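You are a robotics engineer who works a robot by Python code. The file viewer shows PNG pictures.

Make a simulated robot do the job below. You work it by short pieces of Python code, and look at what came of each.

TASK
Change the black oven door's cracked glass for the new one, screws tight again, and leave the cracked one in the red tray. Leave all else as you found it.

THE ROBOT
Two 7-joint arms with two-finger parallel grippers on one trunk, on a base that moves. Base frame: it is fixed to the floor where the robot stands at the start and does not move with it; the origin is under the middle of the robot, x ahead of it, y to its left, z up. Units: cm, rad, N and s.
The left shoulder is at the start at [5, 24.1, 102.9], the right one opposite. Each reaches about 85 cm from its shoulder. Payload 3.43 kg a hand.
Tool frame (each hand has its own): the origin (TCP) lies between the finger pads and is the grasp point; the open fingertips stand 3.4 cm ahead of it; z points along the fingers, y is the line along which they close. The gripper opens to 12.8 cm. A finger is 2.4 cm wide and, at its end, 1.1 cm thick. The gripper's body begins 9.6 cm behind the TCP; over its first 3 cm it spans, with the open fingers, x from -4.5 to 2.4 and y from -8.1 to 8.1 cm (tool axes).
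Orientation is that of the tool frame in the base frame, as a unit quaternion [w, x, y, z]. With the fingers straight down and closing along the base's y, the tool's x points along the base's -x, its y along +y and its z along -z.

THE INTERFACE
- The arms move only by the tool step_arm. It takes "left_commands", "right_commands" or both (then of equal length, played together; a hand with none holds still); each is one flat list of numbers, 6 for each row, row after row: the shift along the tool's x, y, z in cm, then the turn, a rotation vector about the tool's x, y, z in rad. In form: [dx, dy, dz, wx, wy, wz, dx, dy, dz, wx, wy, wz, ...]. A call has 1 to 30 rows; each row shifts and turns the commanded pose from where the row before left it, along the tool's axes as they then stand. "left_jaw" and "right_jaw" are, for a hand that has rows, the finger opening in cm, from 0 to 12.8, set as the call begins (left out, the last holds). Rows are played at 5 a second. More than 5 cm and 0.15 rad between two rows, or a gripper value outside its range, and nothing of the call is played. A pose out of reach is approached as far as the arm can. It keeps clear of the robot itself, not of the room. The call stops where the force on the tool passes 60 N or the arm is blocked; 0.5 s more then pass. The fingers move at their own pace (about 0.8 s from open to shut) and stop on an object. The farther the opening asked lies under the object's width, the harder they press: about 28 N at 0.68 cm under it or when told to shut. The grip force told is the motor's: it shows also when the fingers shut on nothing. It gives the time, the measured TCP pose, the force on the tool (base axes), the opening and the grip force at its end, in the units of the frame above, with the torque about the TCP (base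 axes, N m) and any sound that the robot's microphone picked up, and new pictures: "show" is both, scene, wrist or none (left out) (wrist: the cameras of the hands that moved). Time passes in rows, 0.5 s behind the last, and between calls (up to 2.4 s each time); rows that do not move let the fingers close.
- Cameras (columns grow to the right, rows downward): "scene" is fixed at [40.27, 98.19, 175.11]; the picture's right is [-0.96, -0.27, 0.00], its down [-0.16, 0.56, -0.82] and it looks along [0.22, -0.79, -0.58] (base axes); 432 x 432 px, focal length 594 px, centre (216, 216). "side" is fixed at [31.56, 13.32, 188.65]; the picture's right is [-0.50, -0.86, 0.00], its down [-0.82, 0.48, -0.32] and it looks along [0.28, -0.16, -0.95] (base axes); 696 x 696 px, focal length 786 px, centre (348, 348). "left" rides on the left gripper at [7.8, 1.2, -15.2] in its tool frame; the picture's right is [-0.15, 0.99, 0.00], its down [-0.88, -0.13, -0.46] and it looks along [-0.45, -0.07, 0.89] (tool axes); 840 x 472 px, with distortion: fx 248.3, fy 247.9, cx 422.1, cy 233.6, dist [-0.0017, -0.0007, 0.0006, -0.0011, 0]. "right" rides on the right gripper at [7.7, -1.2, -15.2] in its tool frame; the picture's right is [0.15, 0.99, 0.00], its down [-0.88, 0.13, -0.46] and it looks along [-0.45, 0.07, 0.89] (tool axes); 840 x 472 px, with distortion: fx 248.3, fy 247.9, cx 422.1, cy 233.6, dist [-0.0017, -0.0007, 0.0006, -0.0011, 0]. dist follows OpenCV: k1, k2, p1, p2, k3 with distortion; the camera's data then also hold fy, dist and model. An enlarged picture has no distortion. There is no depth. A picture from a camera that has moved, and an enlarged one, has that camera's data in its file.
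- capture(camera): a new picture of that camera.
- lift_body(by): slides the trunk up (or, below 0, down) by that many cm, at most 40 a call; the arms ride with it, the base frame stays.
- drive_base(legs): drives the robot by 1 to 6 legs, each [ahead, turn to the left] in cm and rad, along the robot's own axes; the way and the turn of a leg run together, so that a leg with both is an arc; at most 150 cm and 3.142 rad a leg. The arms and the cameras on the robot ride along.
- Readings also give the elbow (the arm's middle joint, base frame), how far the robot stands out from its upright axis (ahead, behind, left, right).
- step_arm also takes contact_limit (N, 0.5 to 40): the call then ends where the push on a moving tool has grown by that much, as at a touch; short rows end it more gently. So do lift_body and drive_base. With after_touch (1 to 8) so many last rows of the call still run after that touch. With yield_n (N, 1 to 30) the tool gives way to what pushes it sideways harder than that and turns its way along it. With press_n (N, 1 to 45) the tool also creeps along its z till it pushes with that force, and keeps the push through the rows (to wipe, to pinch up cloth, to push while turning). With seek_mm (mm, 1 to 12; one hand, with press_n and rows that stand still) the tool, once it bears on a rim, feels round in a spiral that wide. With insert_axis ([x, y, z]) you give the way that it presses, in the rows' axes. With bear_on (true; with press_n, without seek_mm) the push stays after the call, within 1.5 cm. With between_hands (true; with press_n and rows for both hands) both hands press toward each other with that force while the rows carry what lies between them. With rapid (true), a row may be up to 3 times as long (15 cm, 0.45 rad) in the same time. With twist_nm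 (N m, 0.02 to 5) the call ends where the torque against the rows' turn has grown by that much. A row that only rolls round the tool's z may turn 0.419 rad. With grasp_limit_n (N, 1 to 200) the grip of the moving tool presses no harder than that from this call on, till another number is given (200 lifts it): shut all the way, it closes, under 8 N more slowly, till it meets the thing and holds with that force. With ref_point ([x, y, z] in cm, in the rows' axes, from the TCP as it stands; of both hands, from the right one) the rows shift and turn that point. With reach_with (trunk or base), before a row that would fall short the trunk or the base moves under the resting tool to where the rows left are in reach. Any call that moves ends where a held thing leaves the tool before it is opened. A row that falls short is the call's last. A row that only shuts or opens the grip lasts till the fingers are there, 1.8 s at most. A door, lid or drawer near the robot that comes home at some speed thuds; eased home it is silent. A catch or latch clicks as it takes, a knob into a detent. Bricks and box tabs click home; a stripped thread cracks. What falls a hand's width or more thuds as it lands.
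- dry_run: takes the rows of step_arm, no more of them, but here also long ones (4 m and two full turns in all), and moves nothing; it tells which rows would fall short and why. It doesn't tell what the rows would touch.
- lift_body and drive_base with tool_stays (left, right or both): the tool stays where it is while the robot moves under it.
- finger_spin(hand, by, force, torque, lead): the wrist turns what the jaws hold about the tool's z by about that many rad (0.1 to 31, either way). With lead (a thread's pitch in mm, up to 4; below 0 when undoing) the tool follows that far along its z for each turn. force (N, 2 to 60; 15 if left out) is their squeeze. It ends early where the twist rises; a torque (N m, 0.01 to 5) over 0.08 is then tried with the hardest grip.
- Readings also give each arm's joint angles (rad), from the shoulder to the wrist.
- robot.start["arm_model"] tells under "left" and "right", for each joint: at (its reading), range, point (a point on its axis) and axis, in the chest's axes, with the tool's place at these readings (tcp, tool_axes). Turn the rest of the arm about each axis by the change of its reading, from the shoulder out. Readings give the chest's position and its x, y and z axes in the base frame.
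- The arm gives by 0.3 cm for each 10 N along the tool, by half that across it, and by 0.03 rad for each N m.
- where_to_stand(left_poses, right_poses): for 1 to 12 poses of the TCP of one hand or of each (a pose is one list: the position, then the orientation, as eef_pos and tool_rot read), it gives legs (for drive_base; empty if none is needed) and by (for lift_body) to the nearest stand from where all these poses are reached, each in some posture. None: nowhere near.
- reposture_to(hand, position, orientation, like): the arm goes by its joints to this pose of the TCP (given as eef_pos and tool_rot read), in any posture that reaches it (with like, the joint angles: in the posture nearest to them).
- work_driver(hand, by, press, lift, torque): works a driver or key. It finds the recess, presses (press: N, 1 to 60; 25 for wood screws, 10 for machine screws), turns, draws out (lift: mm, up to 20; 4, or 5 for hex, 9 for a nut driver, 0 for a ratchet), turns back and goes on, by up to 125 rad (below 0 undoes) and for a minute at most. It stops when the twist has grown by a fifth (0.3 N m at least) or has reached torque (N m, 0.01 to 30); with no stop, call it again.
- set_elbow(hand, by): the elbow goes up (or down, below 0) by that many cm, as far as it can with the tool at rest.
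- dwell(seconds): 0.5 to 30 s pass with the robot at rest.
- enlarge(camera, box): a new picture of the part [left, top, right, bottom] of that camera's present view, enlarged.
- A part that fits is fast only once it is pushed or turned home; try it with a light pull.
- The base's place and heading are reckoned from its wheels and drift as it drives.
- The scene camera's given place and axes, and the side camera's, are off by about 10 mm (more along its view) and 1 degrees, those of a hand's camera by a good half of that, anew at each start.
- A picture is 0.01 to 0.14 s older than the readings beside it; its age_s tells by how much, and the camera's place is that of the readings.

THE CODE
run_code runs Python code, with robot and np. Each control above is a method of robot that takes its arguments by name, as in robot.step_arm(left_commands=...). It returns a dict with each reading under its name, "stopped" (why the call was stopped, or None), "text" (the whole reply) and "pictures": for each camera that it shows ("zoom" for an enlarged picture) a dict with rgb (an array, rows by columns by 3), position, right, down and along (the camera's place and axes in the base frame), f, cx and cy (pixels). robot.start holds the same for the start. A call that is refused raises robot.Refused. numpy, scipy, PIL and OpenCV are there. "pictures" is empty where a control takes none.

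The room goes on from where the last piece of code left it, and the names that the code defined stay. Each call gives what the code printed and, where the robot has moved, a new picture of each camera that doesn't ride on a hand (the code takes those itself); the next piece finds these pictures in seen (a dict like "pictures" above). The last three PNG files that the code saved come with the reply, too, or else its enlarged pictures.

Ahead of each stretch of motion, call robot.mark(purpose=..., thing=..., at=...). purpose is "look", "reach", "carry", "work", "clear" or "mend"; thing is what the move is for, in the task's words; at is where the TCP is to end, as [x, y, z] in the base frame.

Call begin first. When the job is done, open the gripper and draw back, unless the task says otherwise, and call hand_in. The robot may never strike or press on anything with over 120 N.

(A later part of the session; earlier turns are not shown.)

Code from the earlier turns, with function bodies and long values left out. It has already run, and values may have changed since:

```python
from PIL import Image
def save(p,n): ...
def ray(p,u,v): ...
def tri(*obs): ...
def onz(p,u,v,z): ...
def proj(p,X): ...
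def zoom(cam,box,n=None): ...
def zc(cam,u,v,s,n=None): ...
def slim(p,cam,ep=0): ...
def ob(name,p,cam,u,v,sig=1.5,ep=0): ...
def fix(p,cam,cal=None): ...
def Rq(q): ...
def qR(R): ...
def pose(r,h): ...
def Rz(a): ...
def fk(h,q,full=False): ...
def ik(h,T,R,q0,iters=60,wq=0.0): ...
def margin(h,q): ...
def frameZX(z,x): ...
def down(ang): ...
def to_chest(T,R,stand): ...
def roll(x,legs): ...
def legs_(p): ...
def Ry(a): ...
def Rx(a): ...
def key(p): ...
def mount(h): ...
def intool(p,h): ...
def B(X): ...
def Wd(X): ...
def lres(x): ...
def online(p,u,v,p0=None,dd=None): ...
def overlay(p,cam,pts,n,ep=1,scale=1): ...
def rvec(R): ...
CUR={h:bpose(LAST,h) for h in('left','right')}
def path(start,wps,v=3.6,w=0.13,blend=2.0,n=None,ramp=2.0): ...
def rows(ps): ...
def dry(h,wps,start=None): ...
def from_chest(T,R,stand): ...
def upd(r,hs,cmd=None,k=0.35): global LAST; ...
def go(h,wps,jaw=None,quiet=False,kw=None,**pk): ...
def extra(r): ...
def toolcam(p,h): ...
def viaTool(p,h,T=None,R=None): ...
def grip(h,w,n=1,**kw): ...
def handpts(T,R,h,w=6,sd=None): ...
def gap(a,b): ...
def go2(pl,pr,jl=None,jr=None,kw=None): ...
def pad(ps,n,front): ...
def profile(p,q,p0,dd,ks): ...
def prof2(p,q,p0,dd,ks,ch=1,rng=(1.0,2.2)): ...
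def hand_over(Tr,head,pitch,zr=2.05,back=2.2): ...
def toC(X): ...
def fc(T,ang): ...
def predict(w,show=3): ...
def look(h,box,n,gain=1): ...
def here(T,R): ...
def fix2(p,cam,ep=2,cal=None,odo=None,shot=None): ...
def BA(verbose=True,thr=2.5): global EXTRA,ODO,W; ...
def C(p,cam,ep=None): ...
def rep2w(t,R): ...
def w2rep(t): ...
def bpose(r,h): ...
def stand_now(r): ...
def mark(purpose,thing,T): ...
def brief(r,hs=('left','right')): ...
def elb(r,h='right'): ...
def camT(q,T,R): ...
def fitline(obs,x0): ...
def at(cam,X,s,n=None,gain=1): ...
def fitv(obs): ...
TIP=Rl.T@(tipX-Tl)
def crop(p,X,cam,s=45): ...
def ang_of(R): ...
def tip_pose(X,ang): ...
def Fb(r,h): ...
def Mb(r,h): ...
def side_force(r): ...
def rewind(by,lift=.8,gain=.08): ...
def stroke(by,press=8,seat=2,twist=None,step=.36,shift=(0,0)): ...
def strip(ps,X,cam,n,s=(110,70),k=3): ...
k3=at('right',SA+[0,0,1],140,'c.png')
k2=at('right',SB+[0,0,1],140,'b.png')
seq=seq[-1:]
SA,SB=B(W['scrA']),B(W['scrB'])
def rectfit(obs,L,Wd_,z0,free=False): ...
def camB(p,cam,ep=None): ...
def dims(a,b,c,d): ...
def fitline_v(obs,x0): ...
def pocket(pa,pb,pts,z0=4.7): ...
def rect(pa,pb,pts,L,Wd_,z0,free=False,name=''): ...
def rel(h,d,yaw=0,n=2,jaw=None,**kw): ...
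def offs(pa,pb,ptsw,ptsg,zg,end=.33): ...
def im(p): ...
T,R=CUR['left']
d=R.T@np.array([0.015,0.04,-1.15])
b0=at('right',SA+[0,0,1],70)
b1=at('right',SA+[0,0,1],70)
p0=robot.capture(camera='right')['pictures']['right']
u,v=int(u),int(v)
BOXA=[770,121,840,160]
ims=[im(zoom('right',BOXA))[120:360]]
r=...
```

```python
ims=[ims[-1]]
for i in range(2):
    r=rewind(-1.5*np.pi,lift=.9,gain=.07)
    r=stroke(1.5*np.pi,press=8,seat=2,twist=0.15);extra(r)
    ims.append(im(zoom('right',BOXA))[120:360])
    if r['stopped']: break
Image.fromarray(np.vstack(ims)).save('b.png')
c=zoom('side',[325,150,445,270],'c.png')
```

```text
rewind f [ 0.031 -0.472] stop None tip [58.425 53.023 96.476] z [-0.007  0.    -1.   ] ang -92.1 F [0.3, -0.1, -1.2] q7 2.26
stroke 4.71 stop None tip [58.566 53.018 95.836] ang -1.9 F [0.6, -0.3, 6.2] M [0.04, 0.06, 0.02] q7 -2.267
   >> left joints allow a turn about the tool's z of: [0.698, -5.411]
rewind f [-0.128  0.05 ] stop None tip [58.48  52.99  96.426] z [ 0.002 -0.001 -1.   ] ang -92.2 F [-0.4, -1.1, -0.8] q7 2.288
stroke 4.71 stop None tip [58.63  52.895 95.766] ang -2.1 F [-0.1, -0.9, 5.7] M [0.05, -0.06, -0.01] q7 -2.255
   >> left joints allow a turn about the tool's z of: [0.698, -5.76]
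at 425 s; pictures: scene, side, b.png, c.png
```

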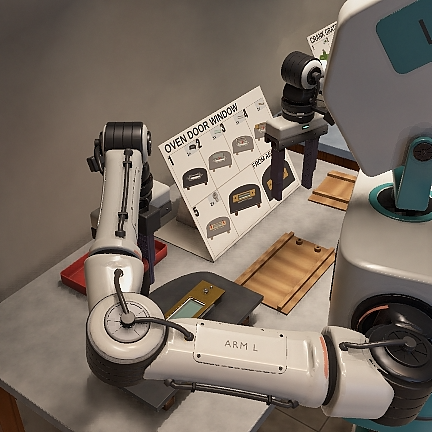

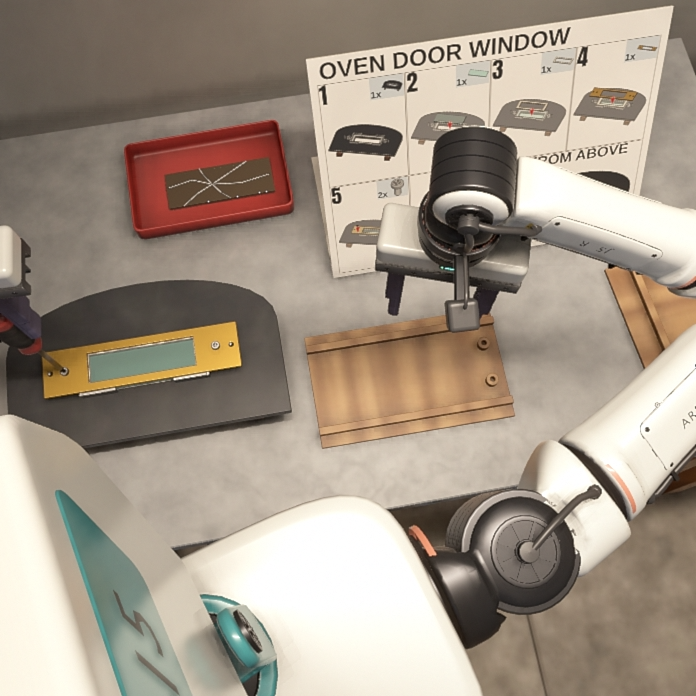

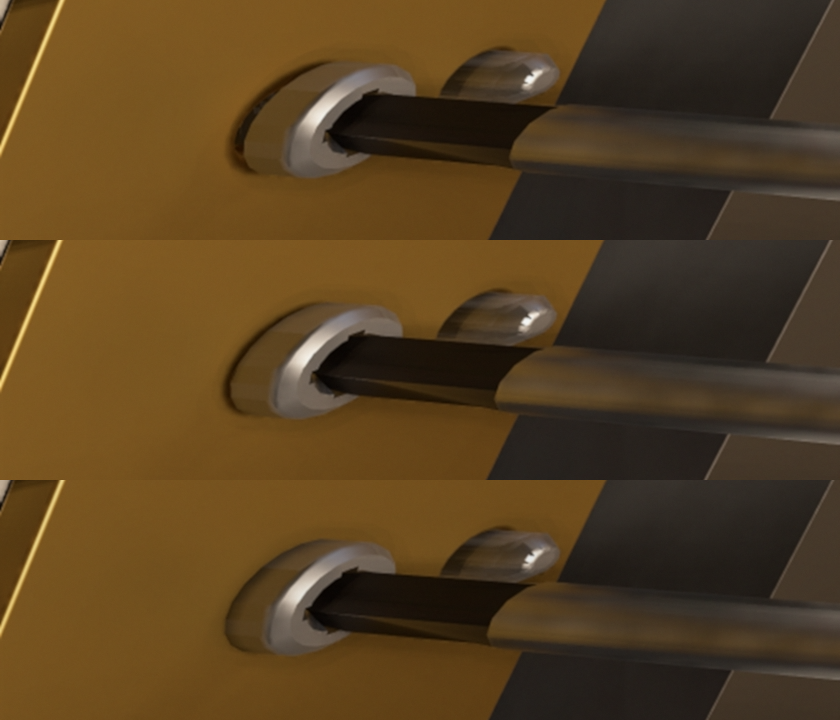

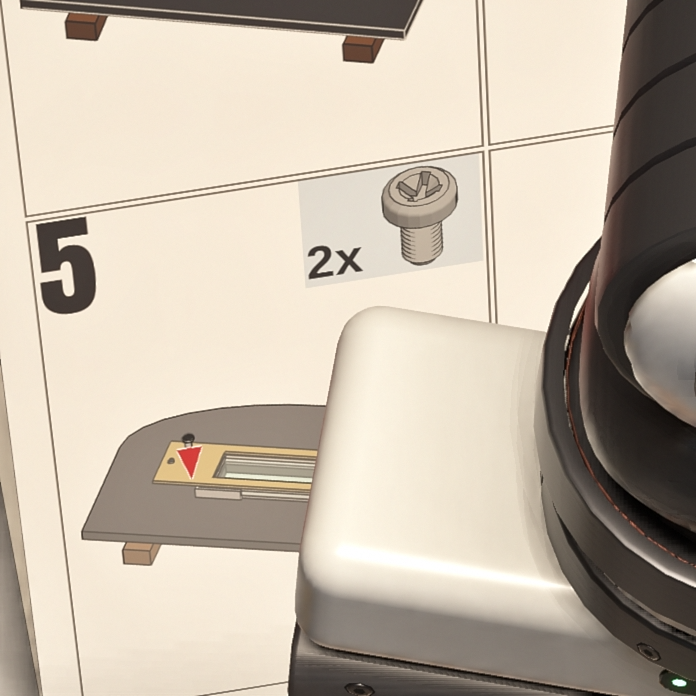

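```python
def hop(X,ang_deg,ztop=98.2,N=14):
    """lift the tip, travel to over X while the wrist winds back to ang_deg, end with the tip at X"""
    T,R=CUR['left'];t0=T+R@TIP;a0=ang_of(R);a1=np.radians(ang_deg)
    while a1<a0: a1+=2*np.pi
    ps=[(T,R)]
    for z in (t0[2]+.8,t0[2]+1.7): ps.append(tip_pose([t0[0],t0[1],z],a0))
    wt=np.ones(N);wt[0]=wt[-1]=.4;wt[1]=wt[-2]=.85;s=np.cumsum(wt)/wt.sum()
    z0=t0[2]+1.7
    for k in s:
        xy=t0[:2]+(np.array(X[:2])-t0[:2])*k;z=z0+(X[2]-z0)*k+(ztop-max(z0,X[2]))*np.sin(np.pi*k)
        ps.append(tip_pose([xy[0],xy[1],z],a0+(a1-a0)*k))
    return ps
ps=hop([SB[0],SB[1],97.8],-104)
rw=np.array(rows(ps)).reshape(-1,6);print(np.abs(rw).max(0))
print(np.round([gap(handpts(*a,'left',2.9,'axial'),handpts(*CUR['right'],'right',7.2)) for a in ps],1))
print(robot.dry_run(left_commands=rows(ps))['text'])
mark('reach','screw B of the door frame',ps[-1][0])
r=robot.step_arm(left_commands=rows(ps),rapid=True);upd(r,['left'],{'left':ps[-1]});brief(r,['left']);extra(r)
pA=at('left',SB+[0,0,1],70,'a.png')
pR=at('right',SB+[0,0,1],70,'b.png')
```

```text
[1.453 1.485 0.9   0.004 0.007 0.36 ]
[24.  24.1 24.1 23.4 22.6 22.3 22.8 23.1 20.2 16.8 14.  12.1 11.2 11.2 10.2  7.1  5.9]
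every row is in reach
t 428.2 stopped: None
  left [ 58.565  34.694 115.34 ] z [-0.01  -0.005 -1.   ] x [-0.25  -0.968  0.007] F [-0.7, -0.4, -0.8] M [0.01, 0.03, 0.01] w 2.89 g 27.7 q [2.283, -0.141, -1.95, 1.23, 2.412, -1.445, 2.211]
   >> left joints allow a turn about the tool's z of: [5.411, -0.873]
at 428 s; pictures: scene, side, a.png, b.png
```

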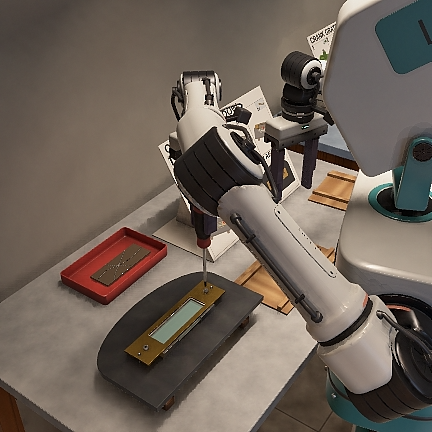

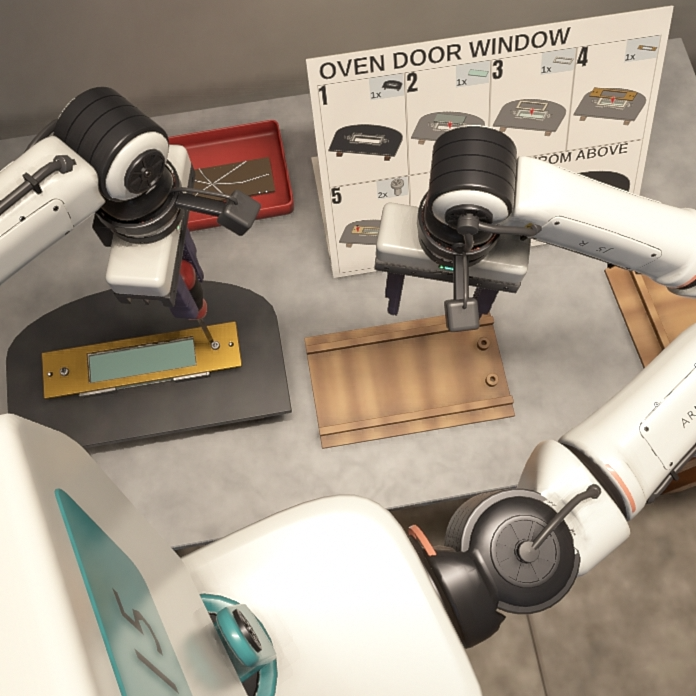

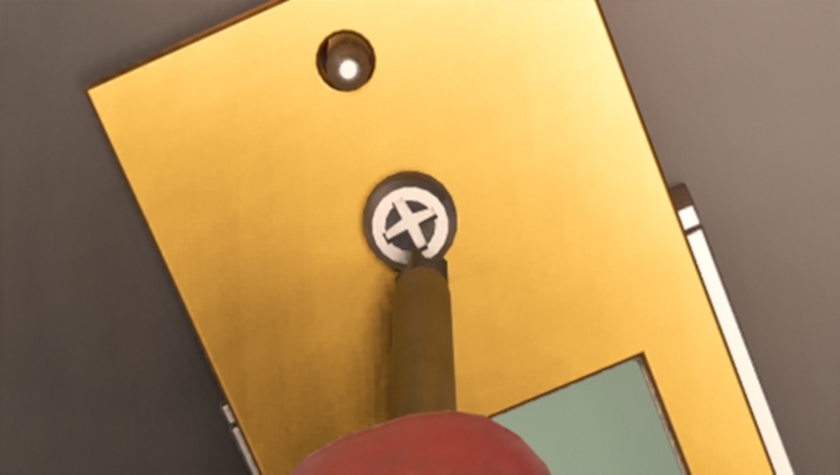

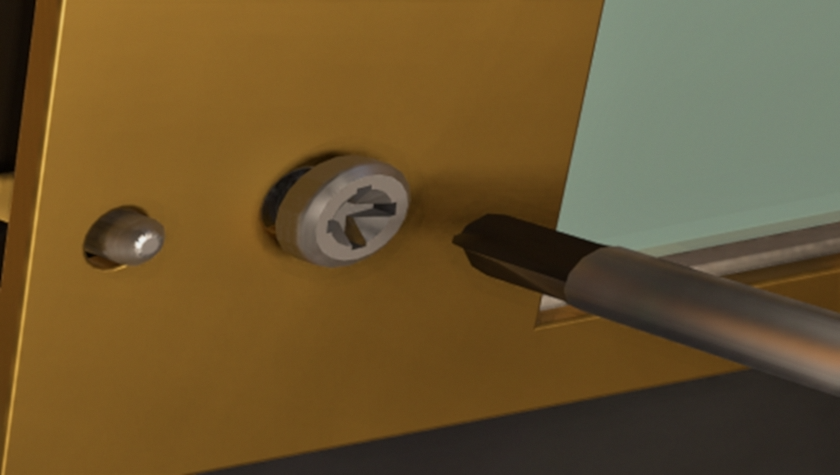

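```python
cl=viaTool(pA,'left');cr=viaTool(pR,'right')
a=tri((cl,416,250),(cr,453,240));b=tri((cl,410,225),(cr,362,219));print(a,b,b[0]-a[0])
T,R=CUR['left'];print(T+R@TIP,R[:,2])
```

```text
(array([58.604, 34.643, 97.289]), array([0.016, 0.016])) (array([58.646, 34.574, 96.217]), array([0.017, 0.017])) [ 0.042 -0.069 -1.072]
[58.577 34.66  97.686] [-0.003 -0.002 -1.   ]
at 428 s; pictures: none, as the robot has not moved
```

```python
T,R=CUR['left']
mark('work','screw B of the door frame',tip_pose([SB[0],SB[1],95.9],np.radians(-104))[0])
d=R.T@np.array([0.03,-0.06,-1.2])
r=rel('left',d,n=3,contact_limit=3)
p0=robot.capture(camera='right')['pictures']['right'];u,v=proj(camB(p0,'right'),SB+[0,0,1]);u,v=int(u),int(v)
BOXB=[u-35,v-20,u+35,v+19];print(BOXB)
ims=[im(zoom('right',BOXB))[120:360]]
r=stroke(1.5*np.pi,press=7,seat=3,twist=0.25);extra(r)
ims.append(im(zoom('right',BOXB))[120:360])
if not r['stopped']:
    r=rewind(-1.5*np.pi,lift=.9,gain=.08)
    r=stroke(1.5*np.pi,press=8,seat=2,twist=0.2);extra(r)
    ims.append(im(zoom('right',BOXB))[120:360])
Image.fromarray(np.vstack(ims)).save('b.png')
```

```text
t 429.1 stopped: None
  left [ 58.591  34.737 114.29 ] z [-0.011 -0.006 -1.   ] x [-0.249 -0.969  0.009] F [-0.5, -0.3, -0.1] M [-0.04, 0.02, 0.02] w 2.89 g 28.3 q [2.267, -0.141, -1.957, 1.25, 2.398, -1.421, 2.222]
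[605, 155, 675, 194]
stroke 4.71 stop None tip [58.601 34.69  96.147] ang -14.1 F [0.9, -0.2, 7.5] M [-0.06, -0.07, 0.02] q7 -2.257
   >> left joints allow a turn about the tool's z of: [0.698, -5.585]
rewind f [ 0.592 -0.094] stop None tip [58.454 34.722 96.546] z [-0.01  -0.005 -1.   ] ang -104.3 F [0.1, -0.4, -0.8] q7 2.25
stroke 4.71 stop None tip [58.535 34.553 95.957] ang -14.1 F [0.0, -0.8, 6.1] M [-0.05, 0.0, 0.01] q7 -2.253
   >> left joints allow a turn about the tool's z of: [0.698, -5.585]
at 441 s; pictures: scene, side, b.png
```

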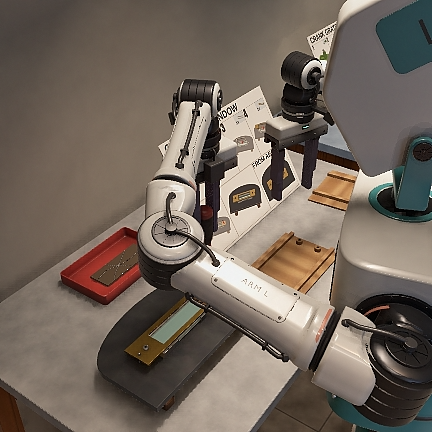

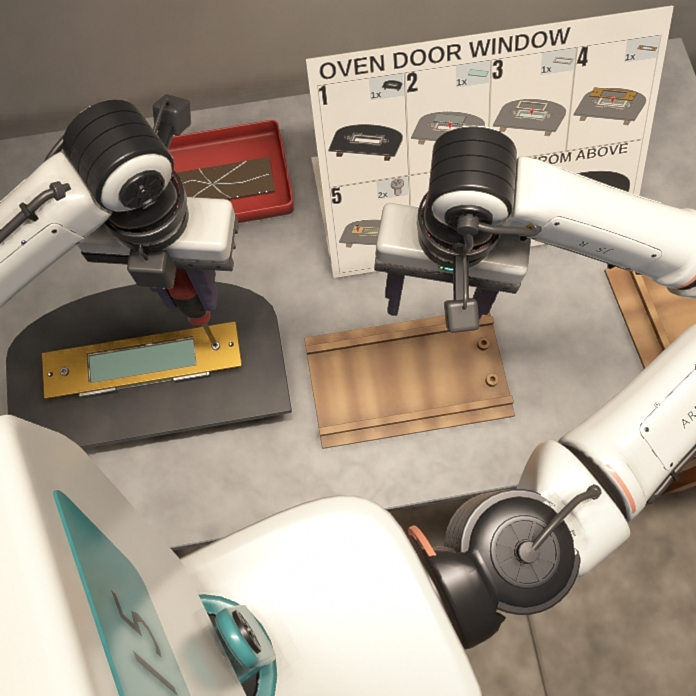

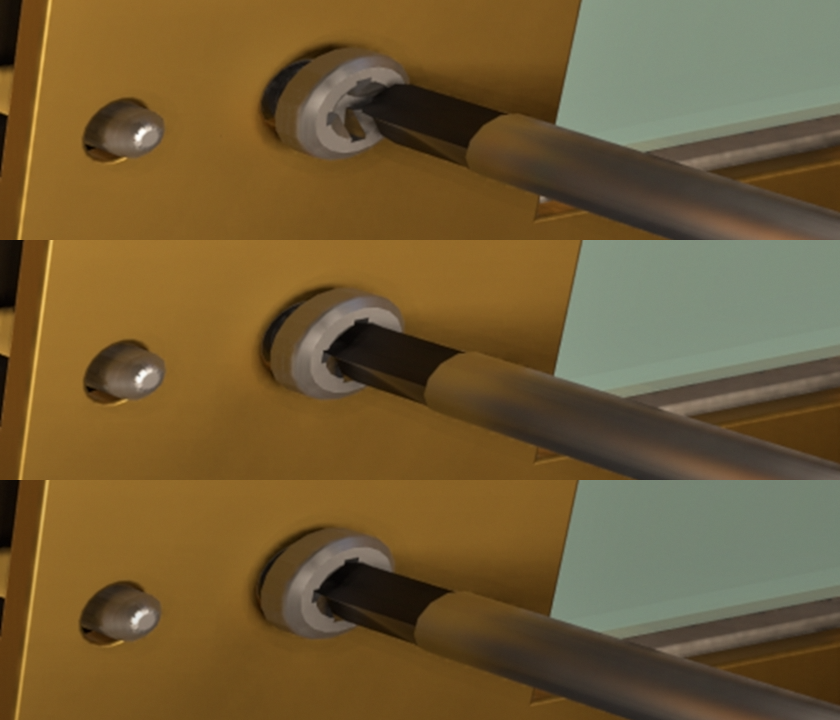

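```python
ims=[ims[-1]]
for i in range(4):
    r=rewind(-1.5*np.pi,lift=.9,gain=.07)
    r=stroke(1.5*np.pi,press=(8 if i<3 else 12),seat=2,twist=0.15,step=(.36 if i<3 else .25));extra(r)
    ims.append(im(zoom('right',BOXB))[120:360])
    if r['stopped']: break
Image.fromarray(np.vstack(ims)).save('b.png')
```

```text
rewind f [ 0.148 -0.382] stop None tip [58.497 34.579 96.346] z [-0.007  0.001 -1.   ] ang -104.1 F [-0.2, 0.5, -1.0] q7 2.276
stroke 4.71 stop None tip [58.596 34.439 95.927] ang -14.2 F [-1.0, -1.1, 6.1] M [-0.06, 0.0, 0.02] q7 -2.258
   >> left joints allow a turn about the tool's z of: [0.698, -5.585]
rewind f [-0.043 -0.581] stop None tip [58.479 34.662 96.377] z [-0.012 -0.005 -1.   ] ang -104.4 F [0.0, -0.8, -0.7] q7 2.281
stroke 4.71 stop None tip [58.592 34.625 95.917] ang -14.5 F [0.9, -0.8, 8.1] M [-0.01, -0.16, 0.02] q7 -2.255
   >> left joints allow a turn about the tool's z of: [0.698, -5.585]
rewind f [0.922 0.098] stop None tip [58.681 34.685 96.396] z [-0.011 -0.006 -1.   ] ang -104.2 F [-0.1, 0.3, -0.8] q7 2.295
stroke 4.71 stop None tip [58.575 34.596 95.787] ang -14.3 F [-0.3, -0.6, 6.0] M [-0.13, 0.06, 0.02] q7 -2.255
   >> left joints allow a turn about the tool's z of: [0.698, -5.585]
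rewind f [-0.053 -0.766] stop None tip [58.634 34.727 96.086] z [-0.01  -0.005 -1.   ] ang -104.2 F [-0.2, 0.3, -0.3] q7 2.3
stroke 4.71 stop stopped in row 14 (left hand): the torque grew by the amount asked; the commanded pose is now the measured one tip [58.461 34.72  95.771] ang 105.0 F [0.1, -0.2, 0.0] M [-0.01, -0.04, 0.0] q7 -0.202
   >> left joints allow a turn about the tool's z of: [2.793, -3.316]
   >> stopped in row 14 (left hand): the torque grew by the amount asked; the commanded pose is now the measured one
at 471 s; pictures: scene, side, b.png
```

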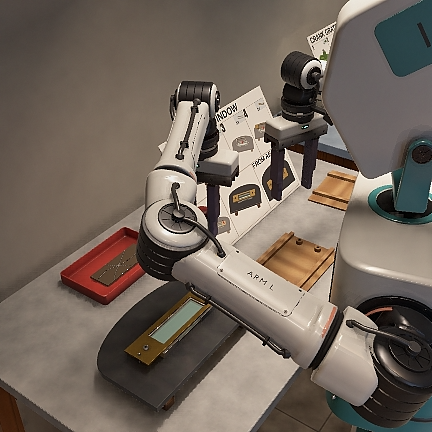

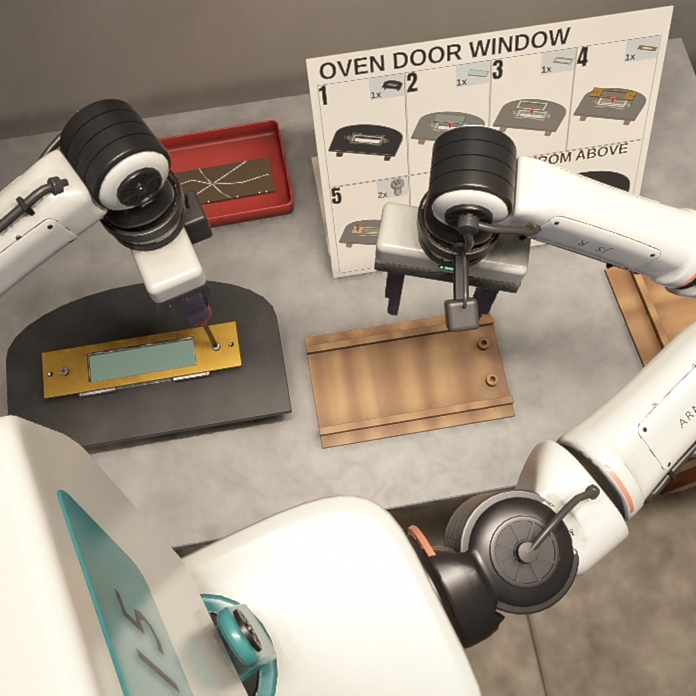

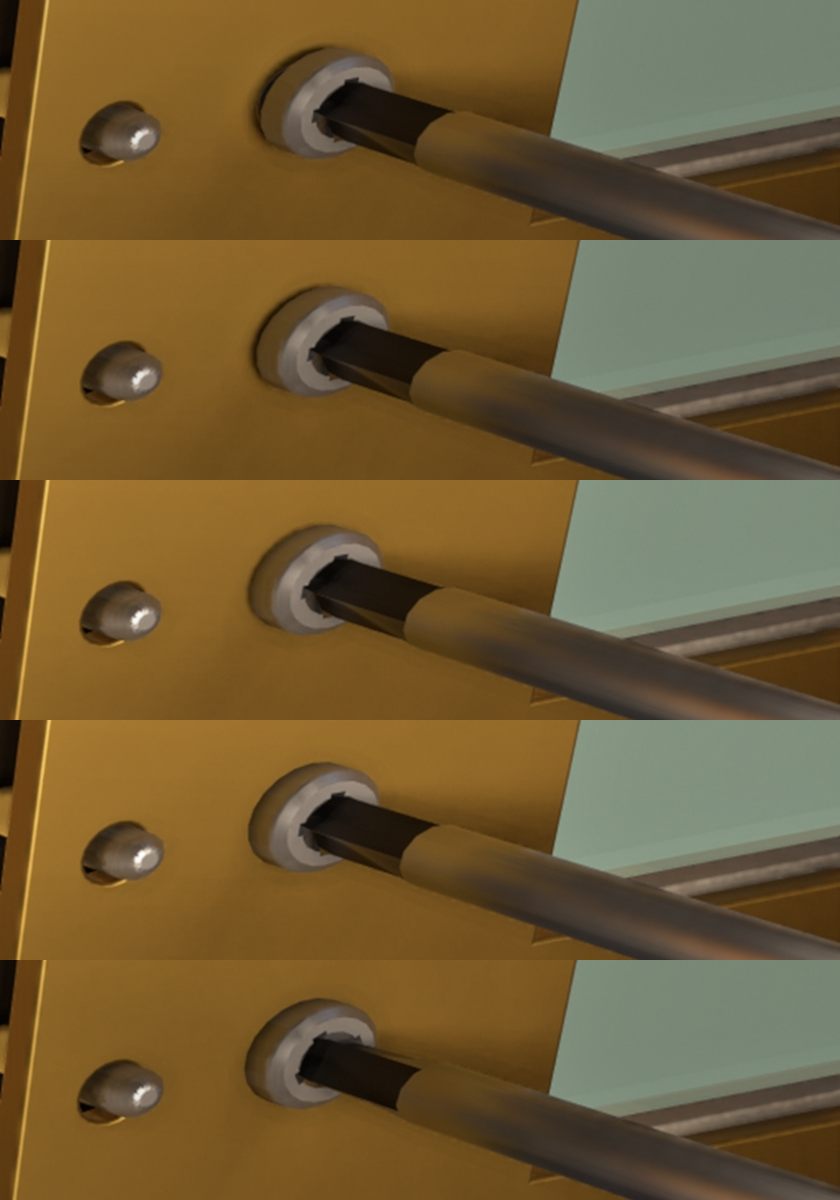

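```python
ims=[ims[-1]]
r=stroke(1.2,press=15,seat=3,twist=0.4,step=.07);extra(r)
ims.append(im(zoom('right',BOXB))[120:360])
Image.fromarray(np.vstack(ims)).save('b.png')
pA=at('left',SB+[0,0,1],140,'a.png');print(r['left_width'],r['left_grip_force'])
```

```text
stroke 1.2 stop stopped in row 20 (left hand): the torque grew by the amount asked; the commanded pose is now the measured one tip [58.53  34.589 95.818] ang 46.6 F [0.7, 0.1, -0.9] M [0.01, -0.02, 0.03] q7 -1.203
   >> left joints allow a turn about the tool's z of: [1.745, -4.538]
   >> stopped in row 20 (left hand): the torque grew by the amount asked; the commanded pose is now the measured one
2.89 27.7
at 479 s; pictures: scene, side, b.png, a.png
```

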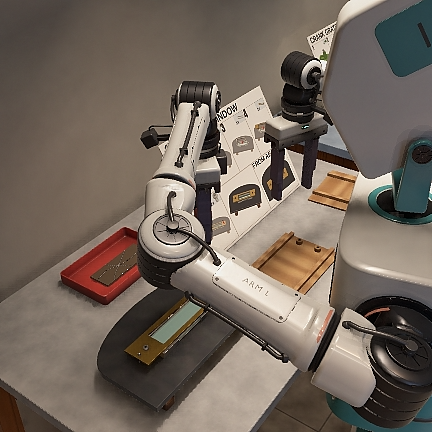

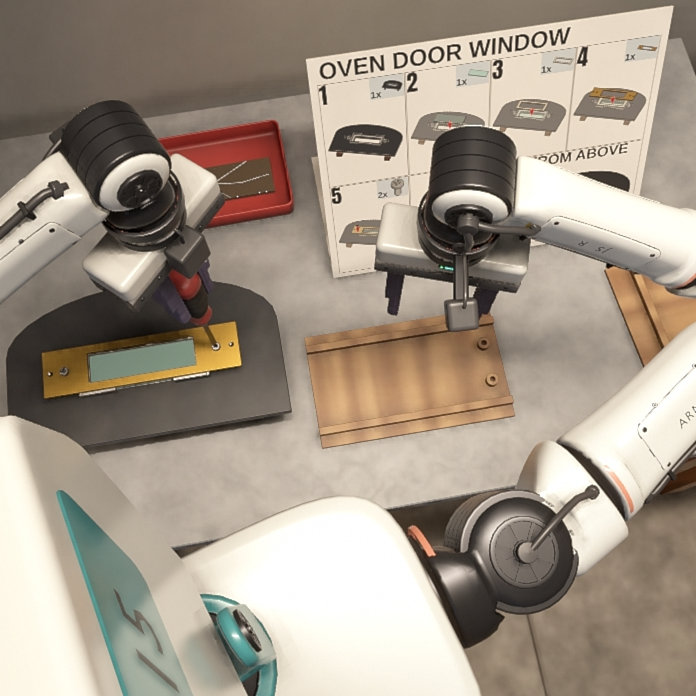

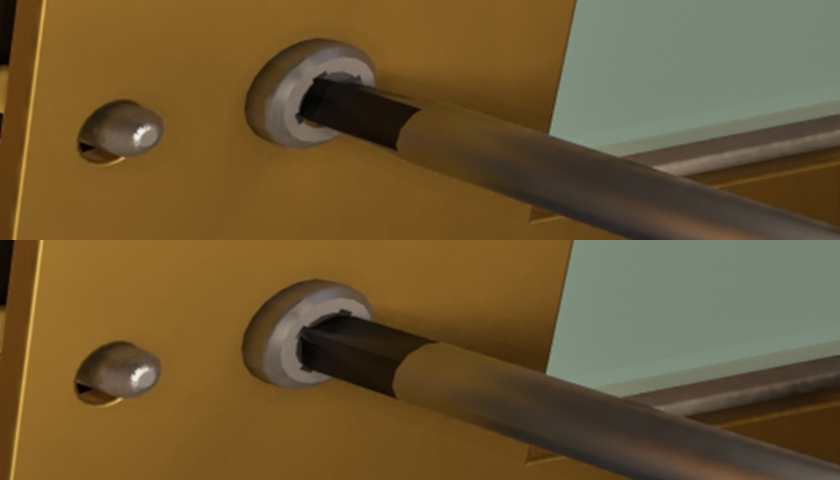

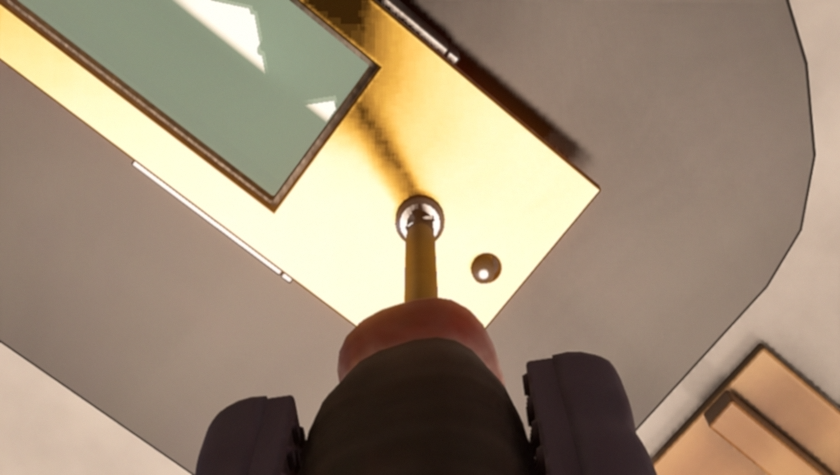

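```python
def walk(name,v,depth=0):
    if isinstance(v,dict) and 'rgb' in v and 'position' in v:
        yield name,v
    elif depth<3 and isinstance(v,dict):
        for k,x in v.items(): yield from walk(f'{name}[{k!r}]',x,depth+1)
    elif depth<3 and isinstance(v,(list,tuple)) and len(v)<40:
        for k,x in enumerate(v): yield from walk(f'{name}[{k}]',x,depth+1)
now=zoom('right',BOXB);print(now['position'],now['f'])
for n_,v_ in list(globals().items()):
    if n_.startswith('_'): continue
    for nm,p_ in walk(n_,v_):
        d=np.linalg.norm(np.array(p_['position'])-np.array(now['position']))
        if d<8: print(nm,round(d,2),np.round(p_['f']),np.round([p_['cx'],p_['cy']]),np.asarray(p_['rgb']).shape)
import os,glob
print(sorted(glob.glob('*.png'))[-40:],len(glob.glob('*.png')))
```

```text
[ 47.79  -6.88 127.1 ] 2939.0
p0 0.19 248.0 [422. 234.] (472, 840, 3)
k2 0.41 1468.0 [-877.  575.] (475, 840, 3)
k3 0.22 1427.0 [-1609.   783.] (475, 840, 3)
seq[0] 0.37 1468.0 [-877.  578.] (475, 840, 3)
seq[1] 0.35 1468.0 [-877.  578.] (475, 840, 3)
seq[2] 0.29 1468.0 [-877.  581.] (475, 840, 3)
seq[3] 0.3 1468.0 [-877.  581.] (475, 840, 3)
pR 0.19 2939.0 [-2174.   931.] (475, 840, 3)
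pR2 0.21 2824.0 [-4004.  1329.] (475, 840, 3)
b0 0.18 2824.0 [-4004.  1329.] (475, 840, 3)
b1 0.24 2824.0 [-4004.  1306.] (475, 840, 3)
now 0.0 2939.0 [-2174.   943.] (475, 840, 3)
['a.png', 'b.png', 'c.png', 'cmp.png', 'm4.png', 'r.png', 's.png'] 7
at 479 s; pictures: 571_zoom.png
```

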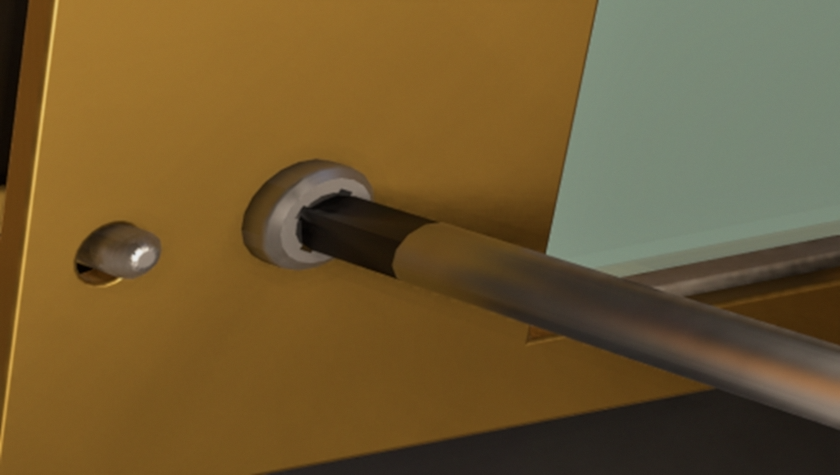

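```python
def crop2(p,c=(405,235),s=(210,119)):
    a=Image.fromarray(im(p)).crop((c[0]-s[0],c[1]-s[1],c[0]+s[0],c[1]+s[1])).resize((840,476),Image.BICUBIC);return np.array(a)
A=np.vstack([np.hstack([crop2(k2),crop2(k3)]),np.hstack([crop2(seq[0]),crop2(seq[3])])]);Image.fromarray(A).save('cmp.png')
```

```text
at 479 s; pictures: cmp.png
```

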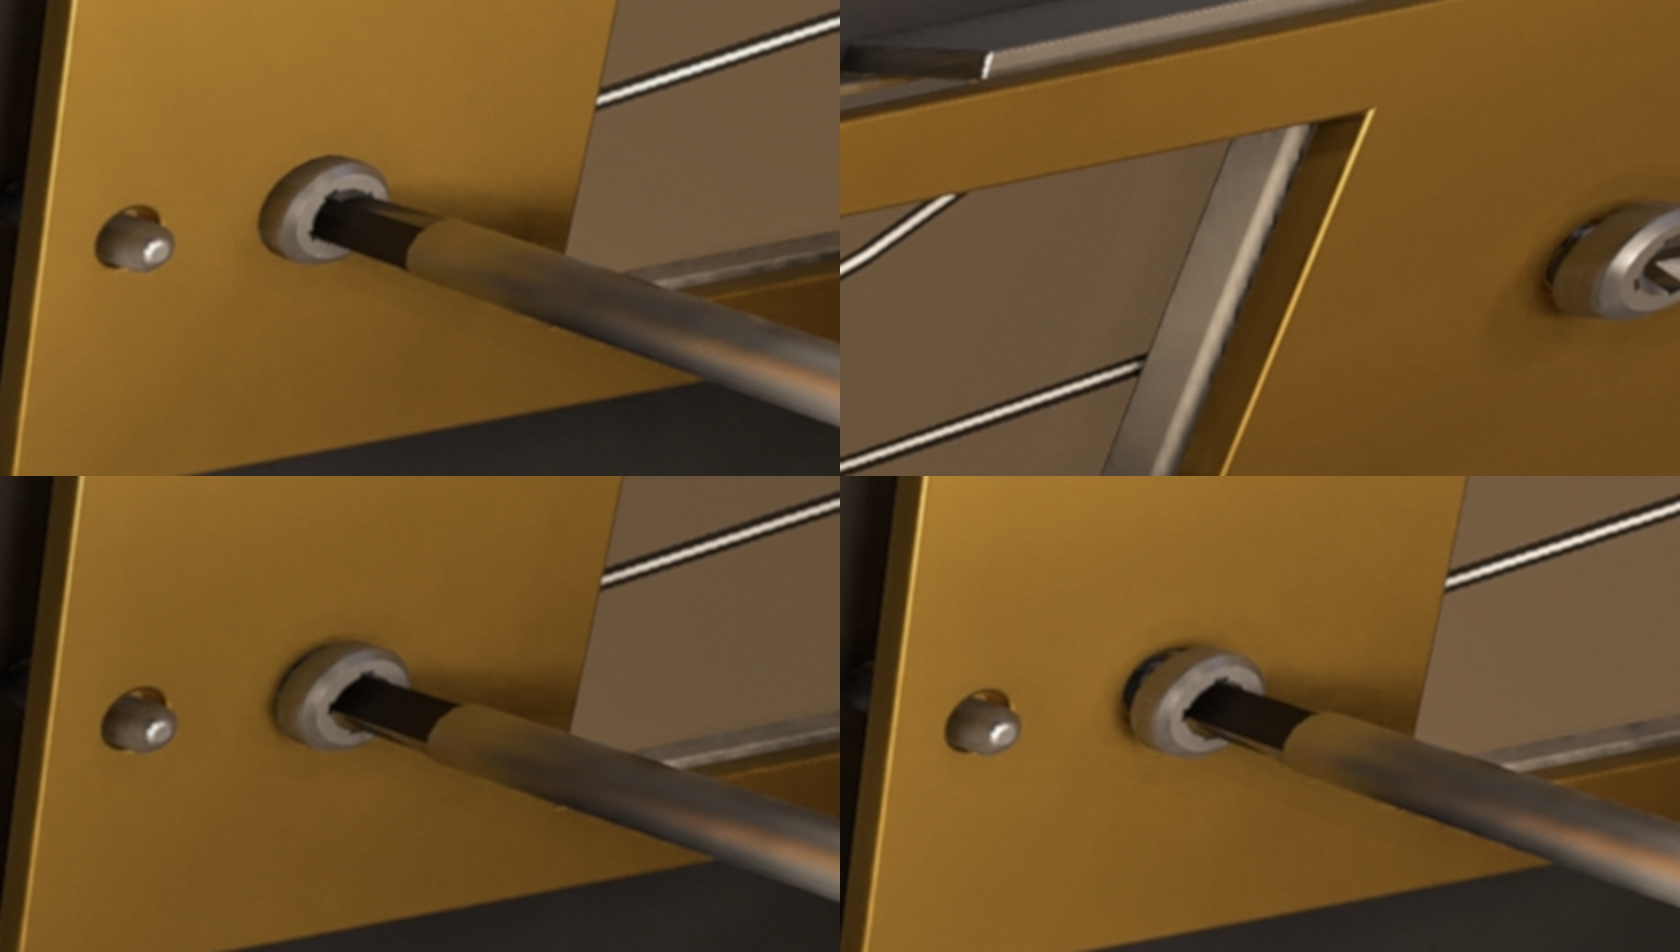

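```python
ps=hop([SA[0]-.03,SA[1],97.1],-92,ztop=98.0,N=13)
rw=np.array(rows(ps)).reshape(-1,6);print(np.abs(rw).max(0))
print(np.round([gap(handpts(*a,'left',2.9,'axial'),handpts(*CUR['right'],'right',7.2)) for a in ps],1))
print(robot.dry_run(left_commands=rows(ps))['text'])
mark('reach','screw A of the door frame',ps[-1][0])
r=robot.step_arm(left_commands=rows(ps),rapid=True);upd(r,['left'],{'left':ps[-1]});brief(r,['left']);extra(r)
pA=at('left',SA+[0,0,1],70,'a.png')
pR=zoom('right',BOXA,'b.png')
```

```text
[1.607 1.556 0.9   0.    0.01  0.336]
[ 8.2  7.9  8.   9.3 12.2 14.5 14.5 14.4 14.7 15.8 17.8 20.5 23.  22.3 22.3 22.7]
every row is in reach
t 482.9 stopped: None
  left [ 58.758  52.99  114.88 ] z [-0.006 -0.001 -1.   ] x [-0.035 -0.999  0.001] F [-0.2, 0.2, 0.1] M [0.02, 0.0, 0.0] w 2.89 g 28.4 q [2.194, 0.36, -1.906, 1.503, 2.157, -1.538, 2.292]
   >> left joints allow a turn about the tool's z of: [5.411, -1.047]
at 483 s; pictures: scene, side, a.png, b.png
```

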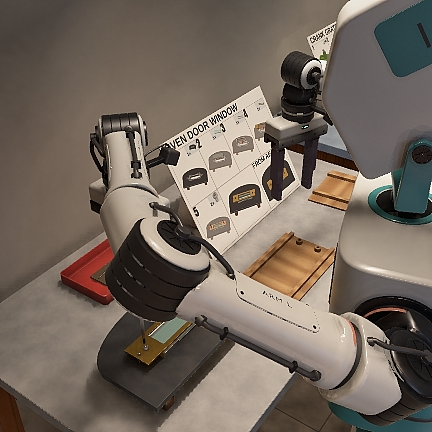

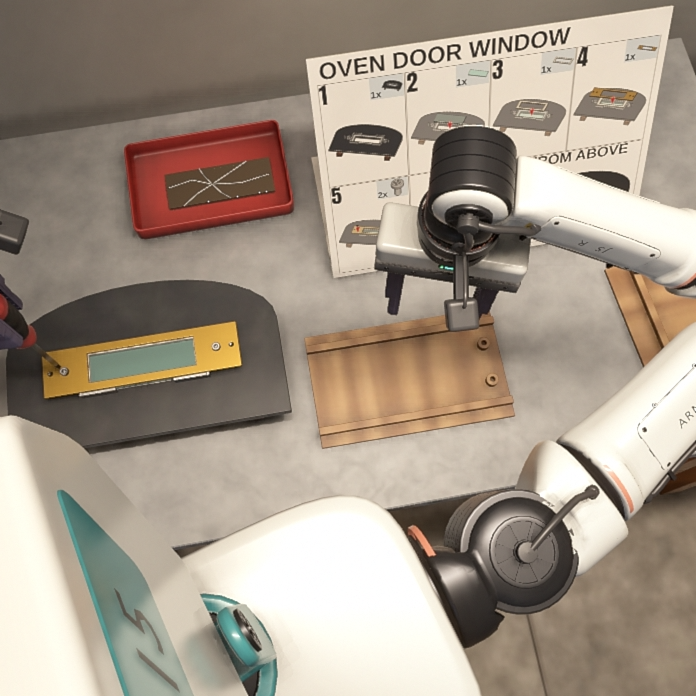

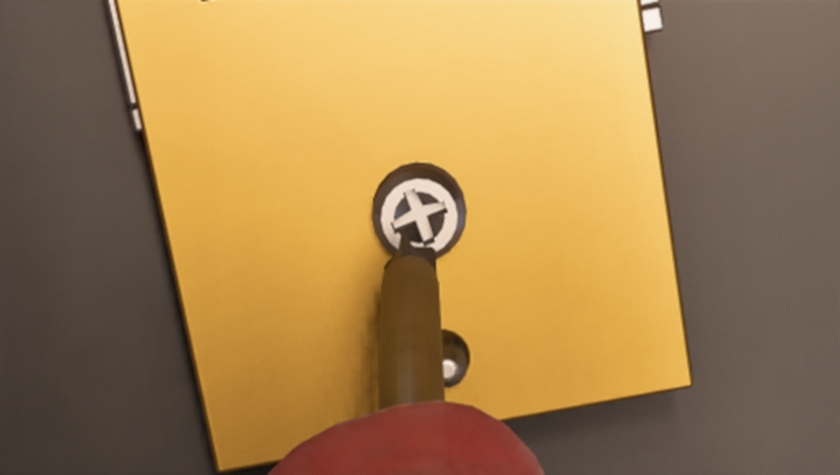

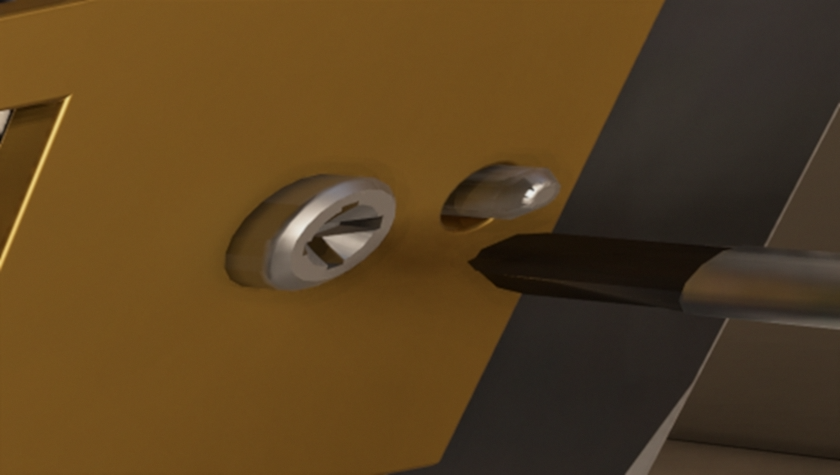

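```python
cl=viaTool(pA,'left');cr=viaTool(pR,'right')
a=tri((cl,406,238),(cr,468,262));b=tri((cl,419,216),(cr,343,236));off=b[0]-a[0];print(a,b,off)
assert np.linalg.norm(off[:2])<.35
T,R=CUR['left']
mark('work','screw A of the door frame',tip_pose([SA[0],SA[1],95.75],np.radians(-92))[0])
r=rel('left',R.T@np.array([off[0],off[1],-1.1]),n=3,contact_limit=3)
ims=[im(zoom('right',BOXA))[120:360]]
r=stroke(4.4,press=12,seat=3,twist=0.15,step=.24);extra(r)
ims.append(im(zoom('right',BOXA))[120:360])
Image.fromarray(np.vstack(ims)).save('b.png')
```

```text
(array([58.685, 53.048, 96.576]), array([0.066, 0.066])) (array([58.535, 53.033, 95.64 ]), array([0.076, 0.076])) [-0.15  -0.015 -0.936]
t 483.9 stopped: None
  left [ 58.473  53.116 113.82 ] z [-0.002 -0.003 -1.   ] x [-0.035 -0.999  0.003] F [-0.5, 0.1, 1.6] M [-0.09, 0.07, 0.02] w 2.89 g 28.0 q [2.18, 0.372, -1.909, 1.534, 2.142, -1.513, 2.304]
stroke 4.4 stop stopped in row 19 (left hand): the torque grew by the amount asked; the commanded pose is now the measured one tip [58.512 53.115 95.816] ang 80.3 F [0.0, 0.0, -0.3] M [0.01, 0.02, 0.03] q7 -0.838
   >> left joints allow a turn about the tool's z of: [2.094, -4.363]
   >> stopped in row 19 (left hand): the torque grew by the amount asked; the commanded pose is now the measured one
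at 490 s; pictures: scene, side, b.png
```

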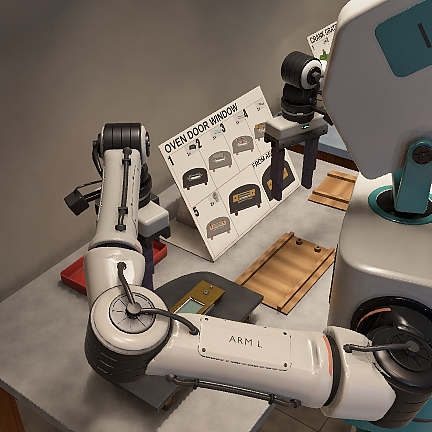

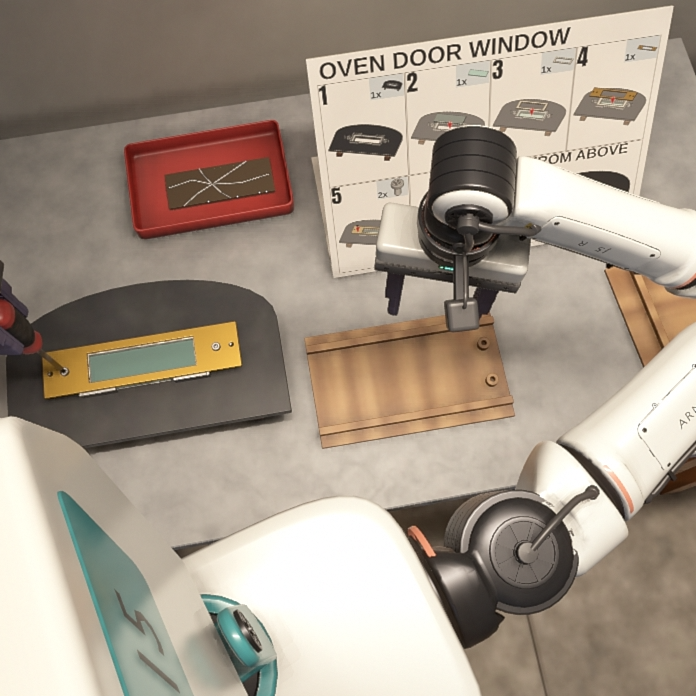

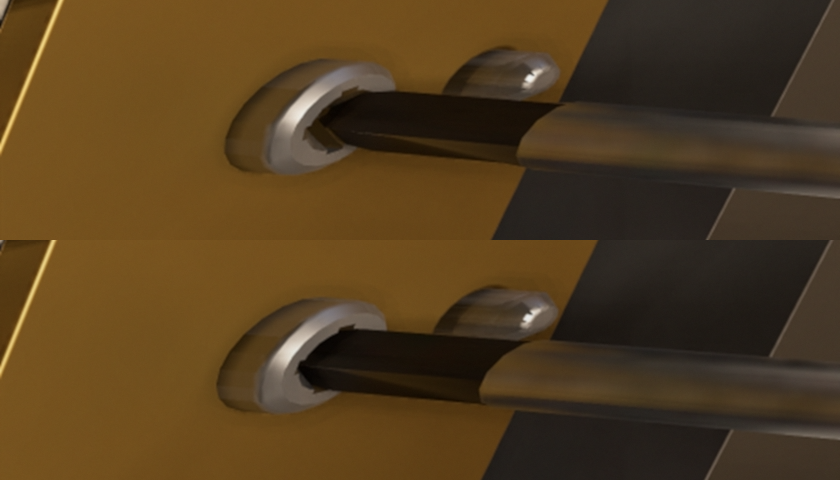

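```python
ims=[ims[-1]]
r=stroke(1.5,press=15,seat=3,twist=0.4,step=.07);extra(r)
ims.append(im(zoom('right',BOXA))[120:360])
Image.fromarray(np.vstack(ims)).save('b.png')
pA=at('left',SA+[0,0,1],140,'a.png');print(r['left_width'],r['left_grip_force'])
```

```text
stroke 1.5 stop stopped in row 22 (left hand): the torque grew by the amount asked; the commanded pose is now the measured one tip [58.596 53.075 95.766] ang 13.7 F [-1.1, -0.1, 0.0] M [-0.02, 0.09, 0.04] q7 -1.984
   >> left joints allow a turn about the tool's z of: [0.873, -5.061]
   >> stopped in row 22 (left hand): the torque grew by the amount asked; the commanded pose is now the measured one
2.89 27.6
at 498 s; pictures: scene, side, b.png, a.png
```

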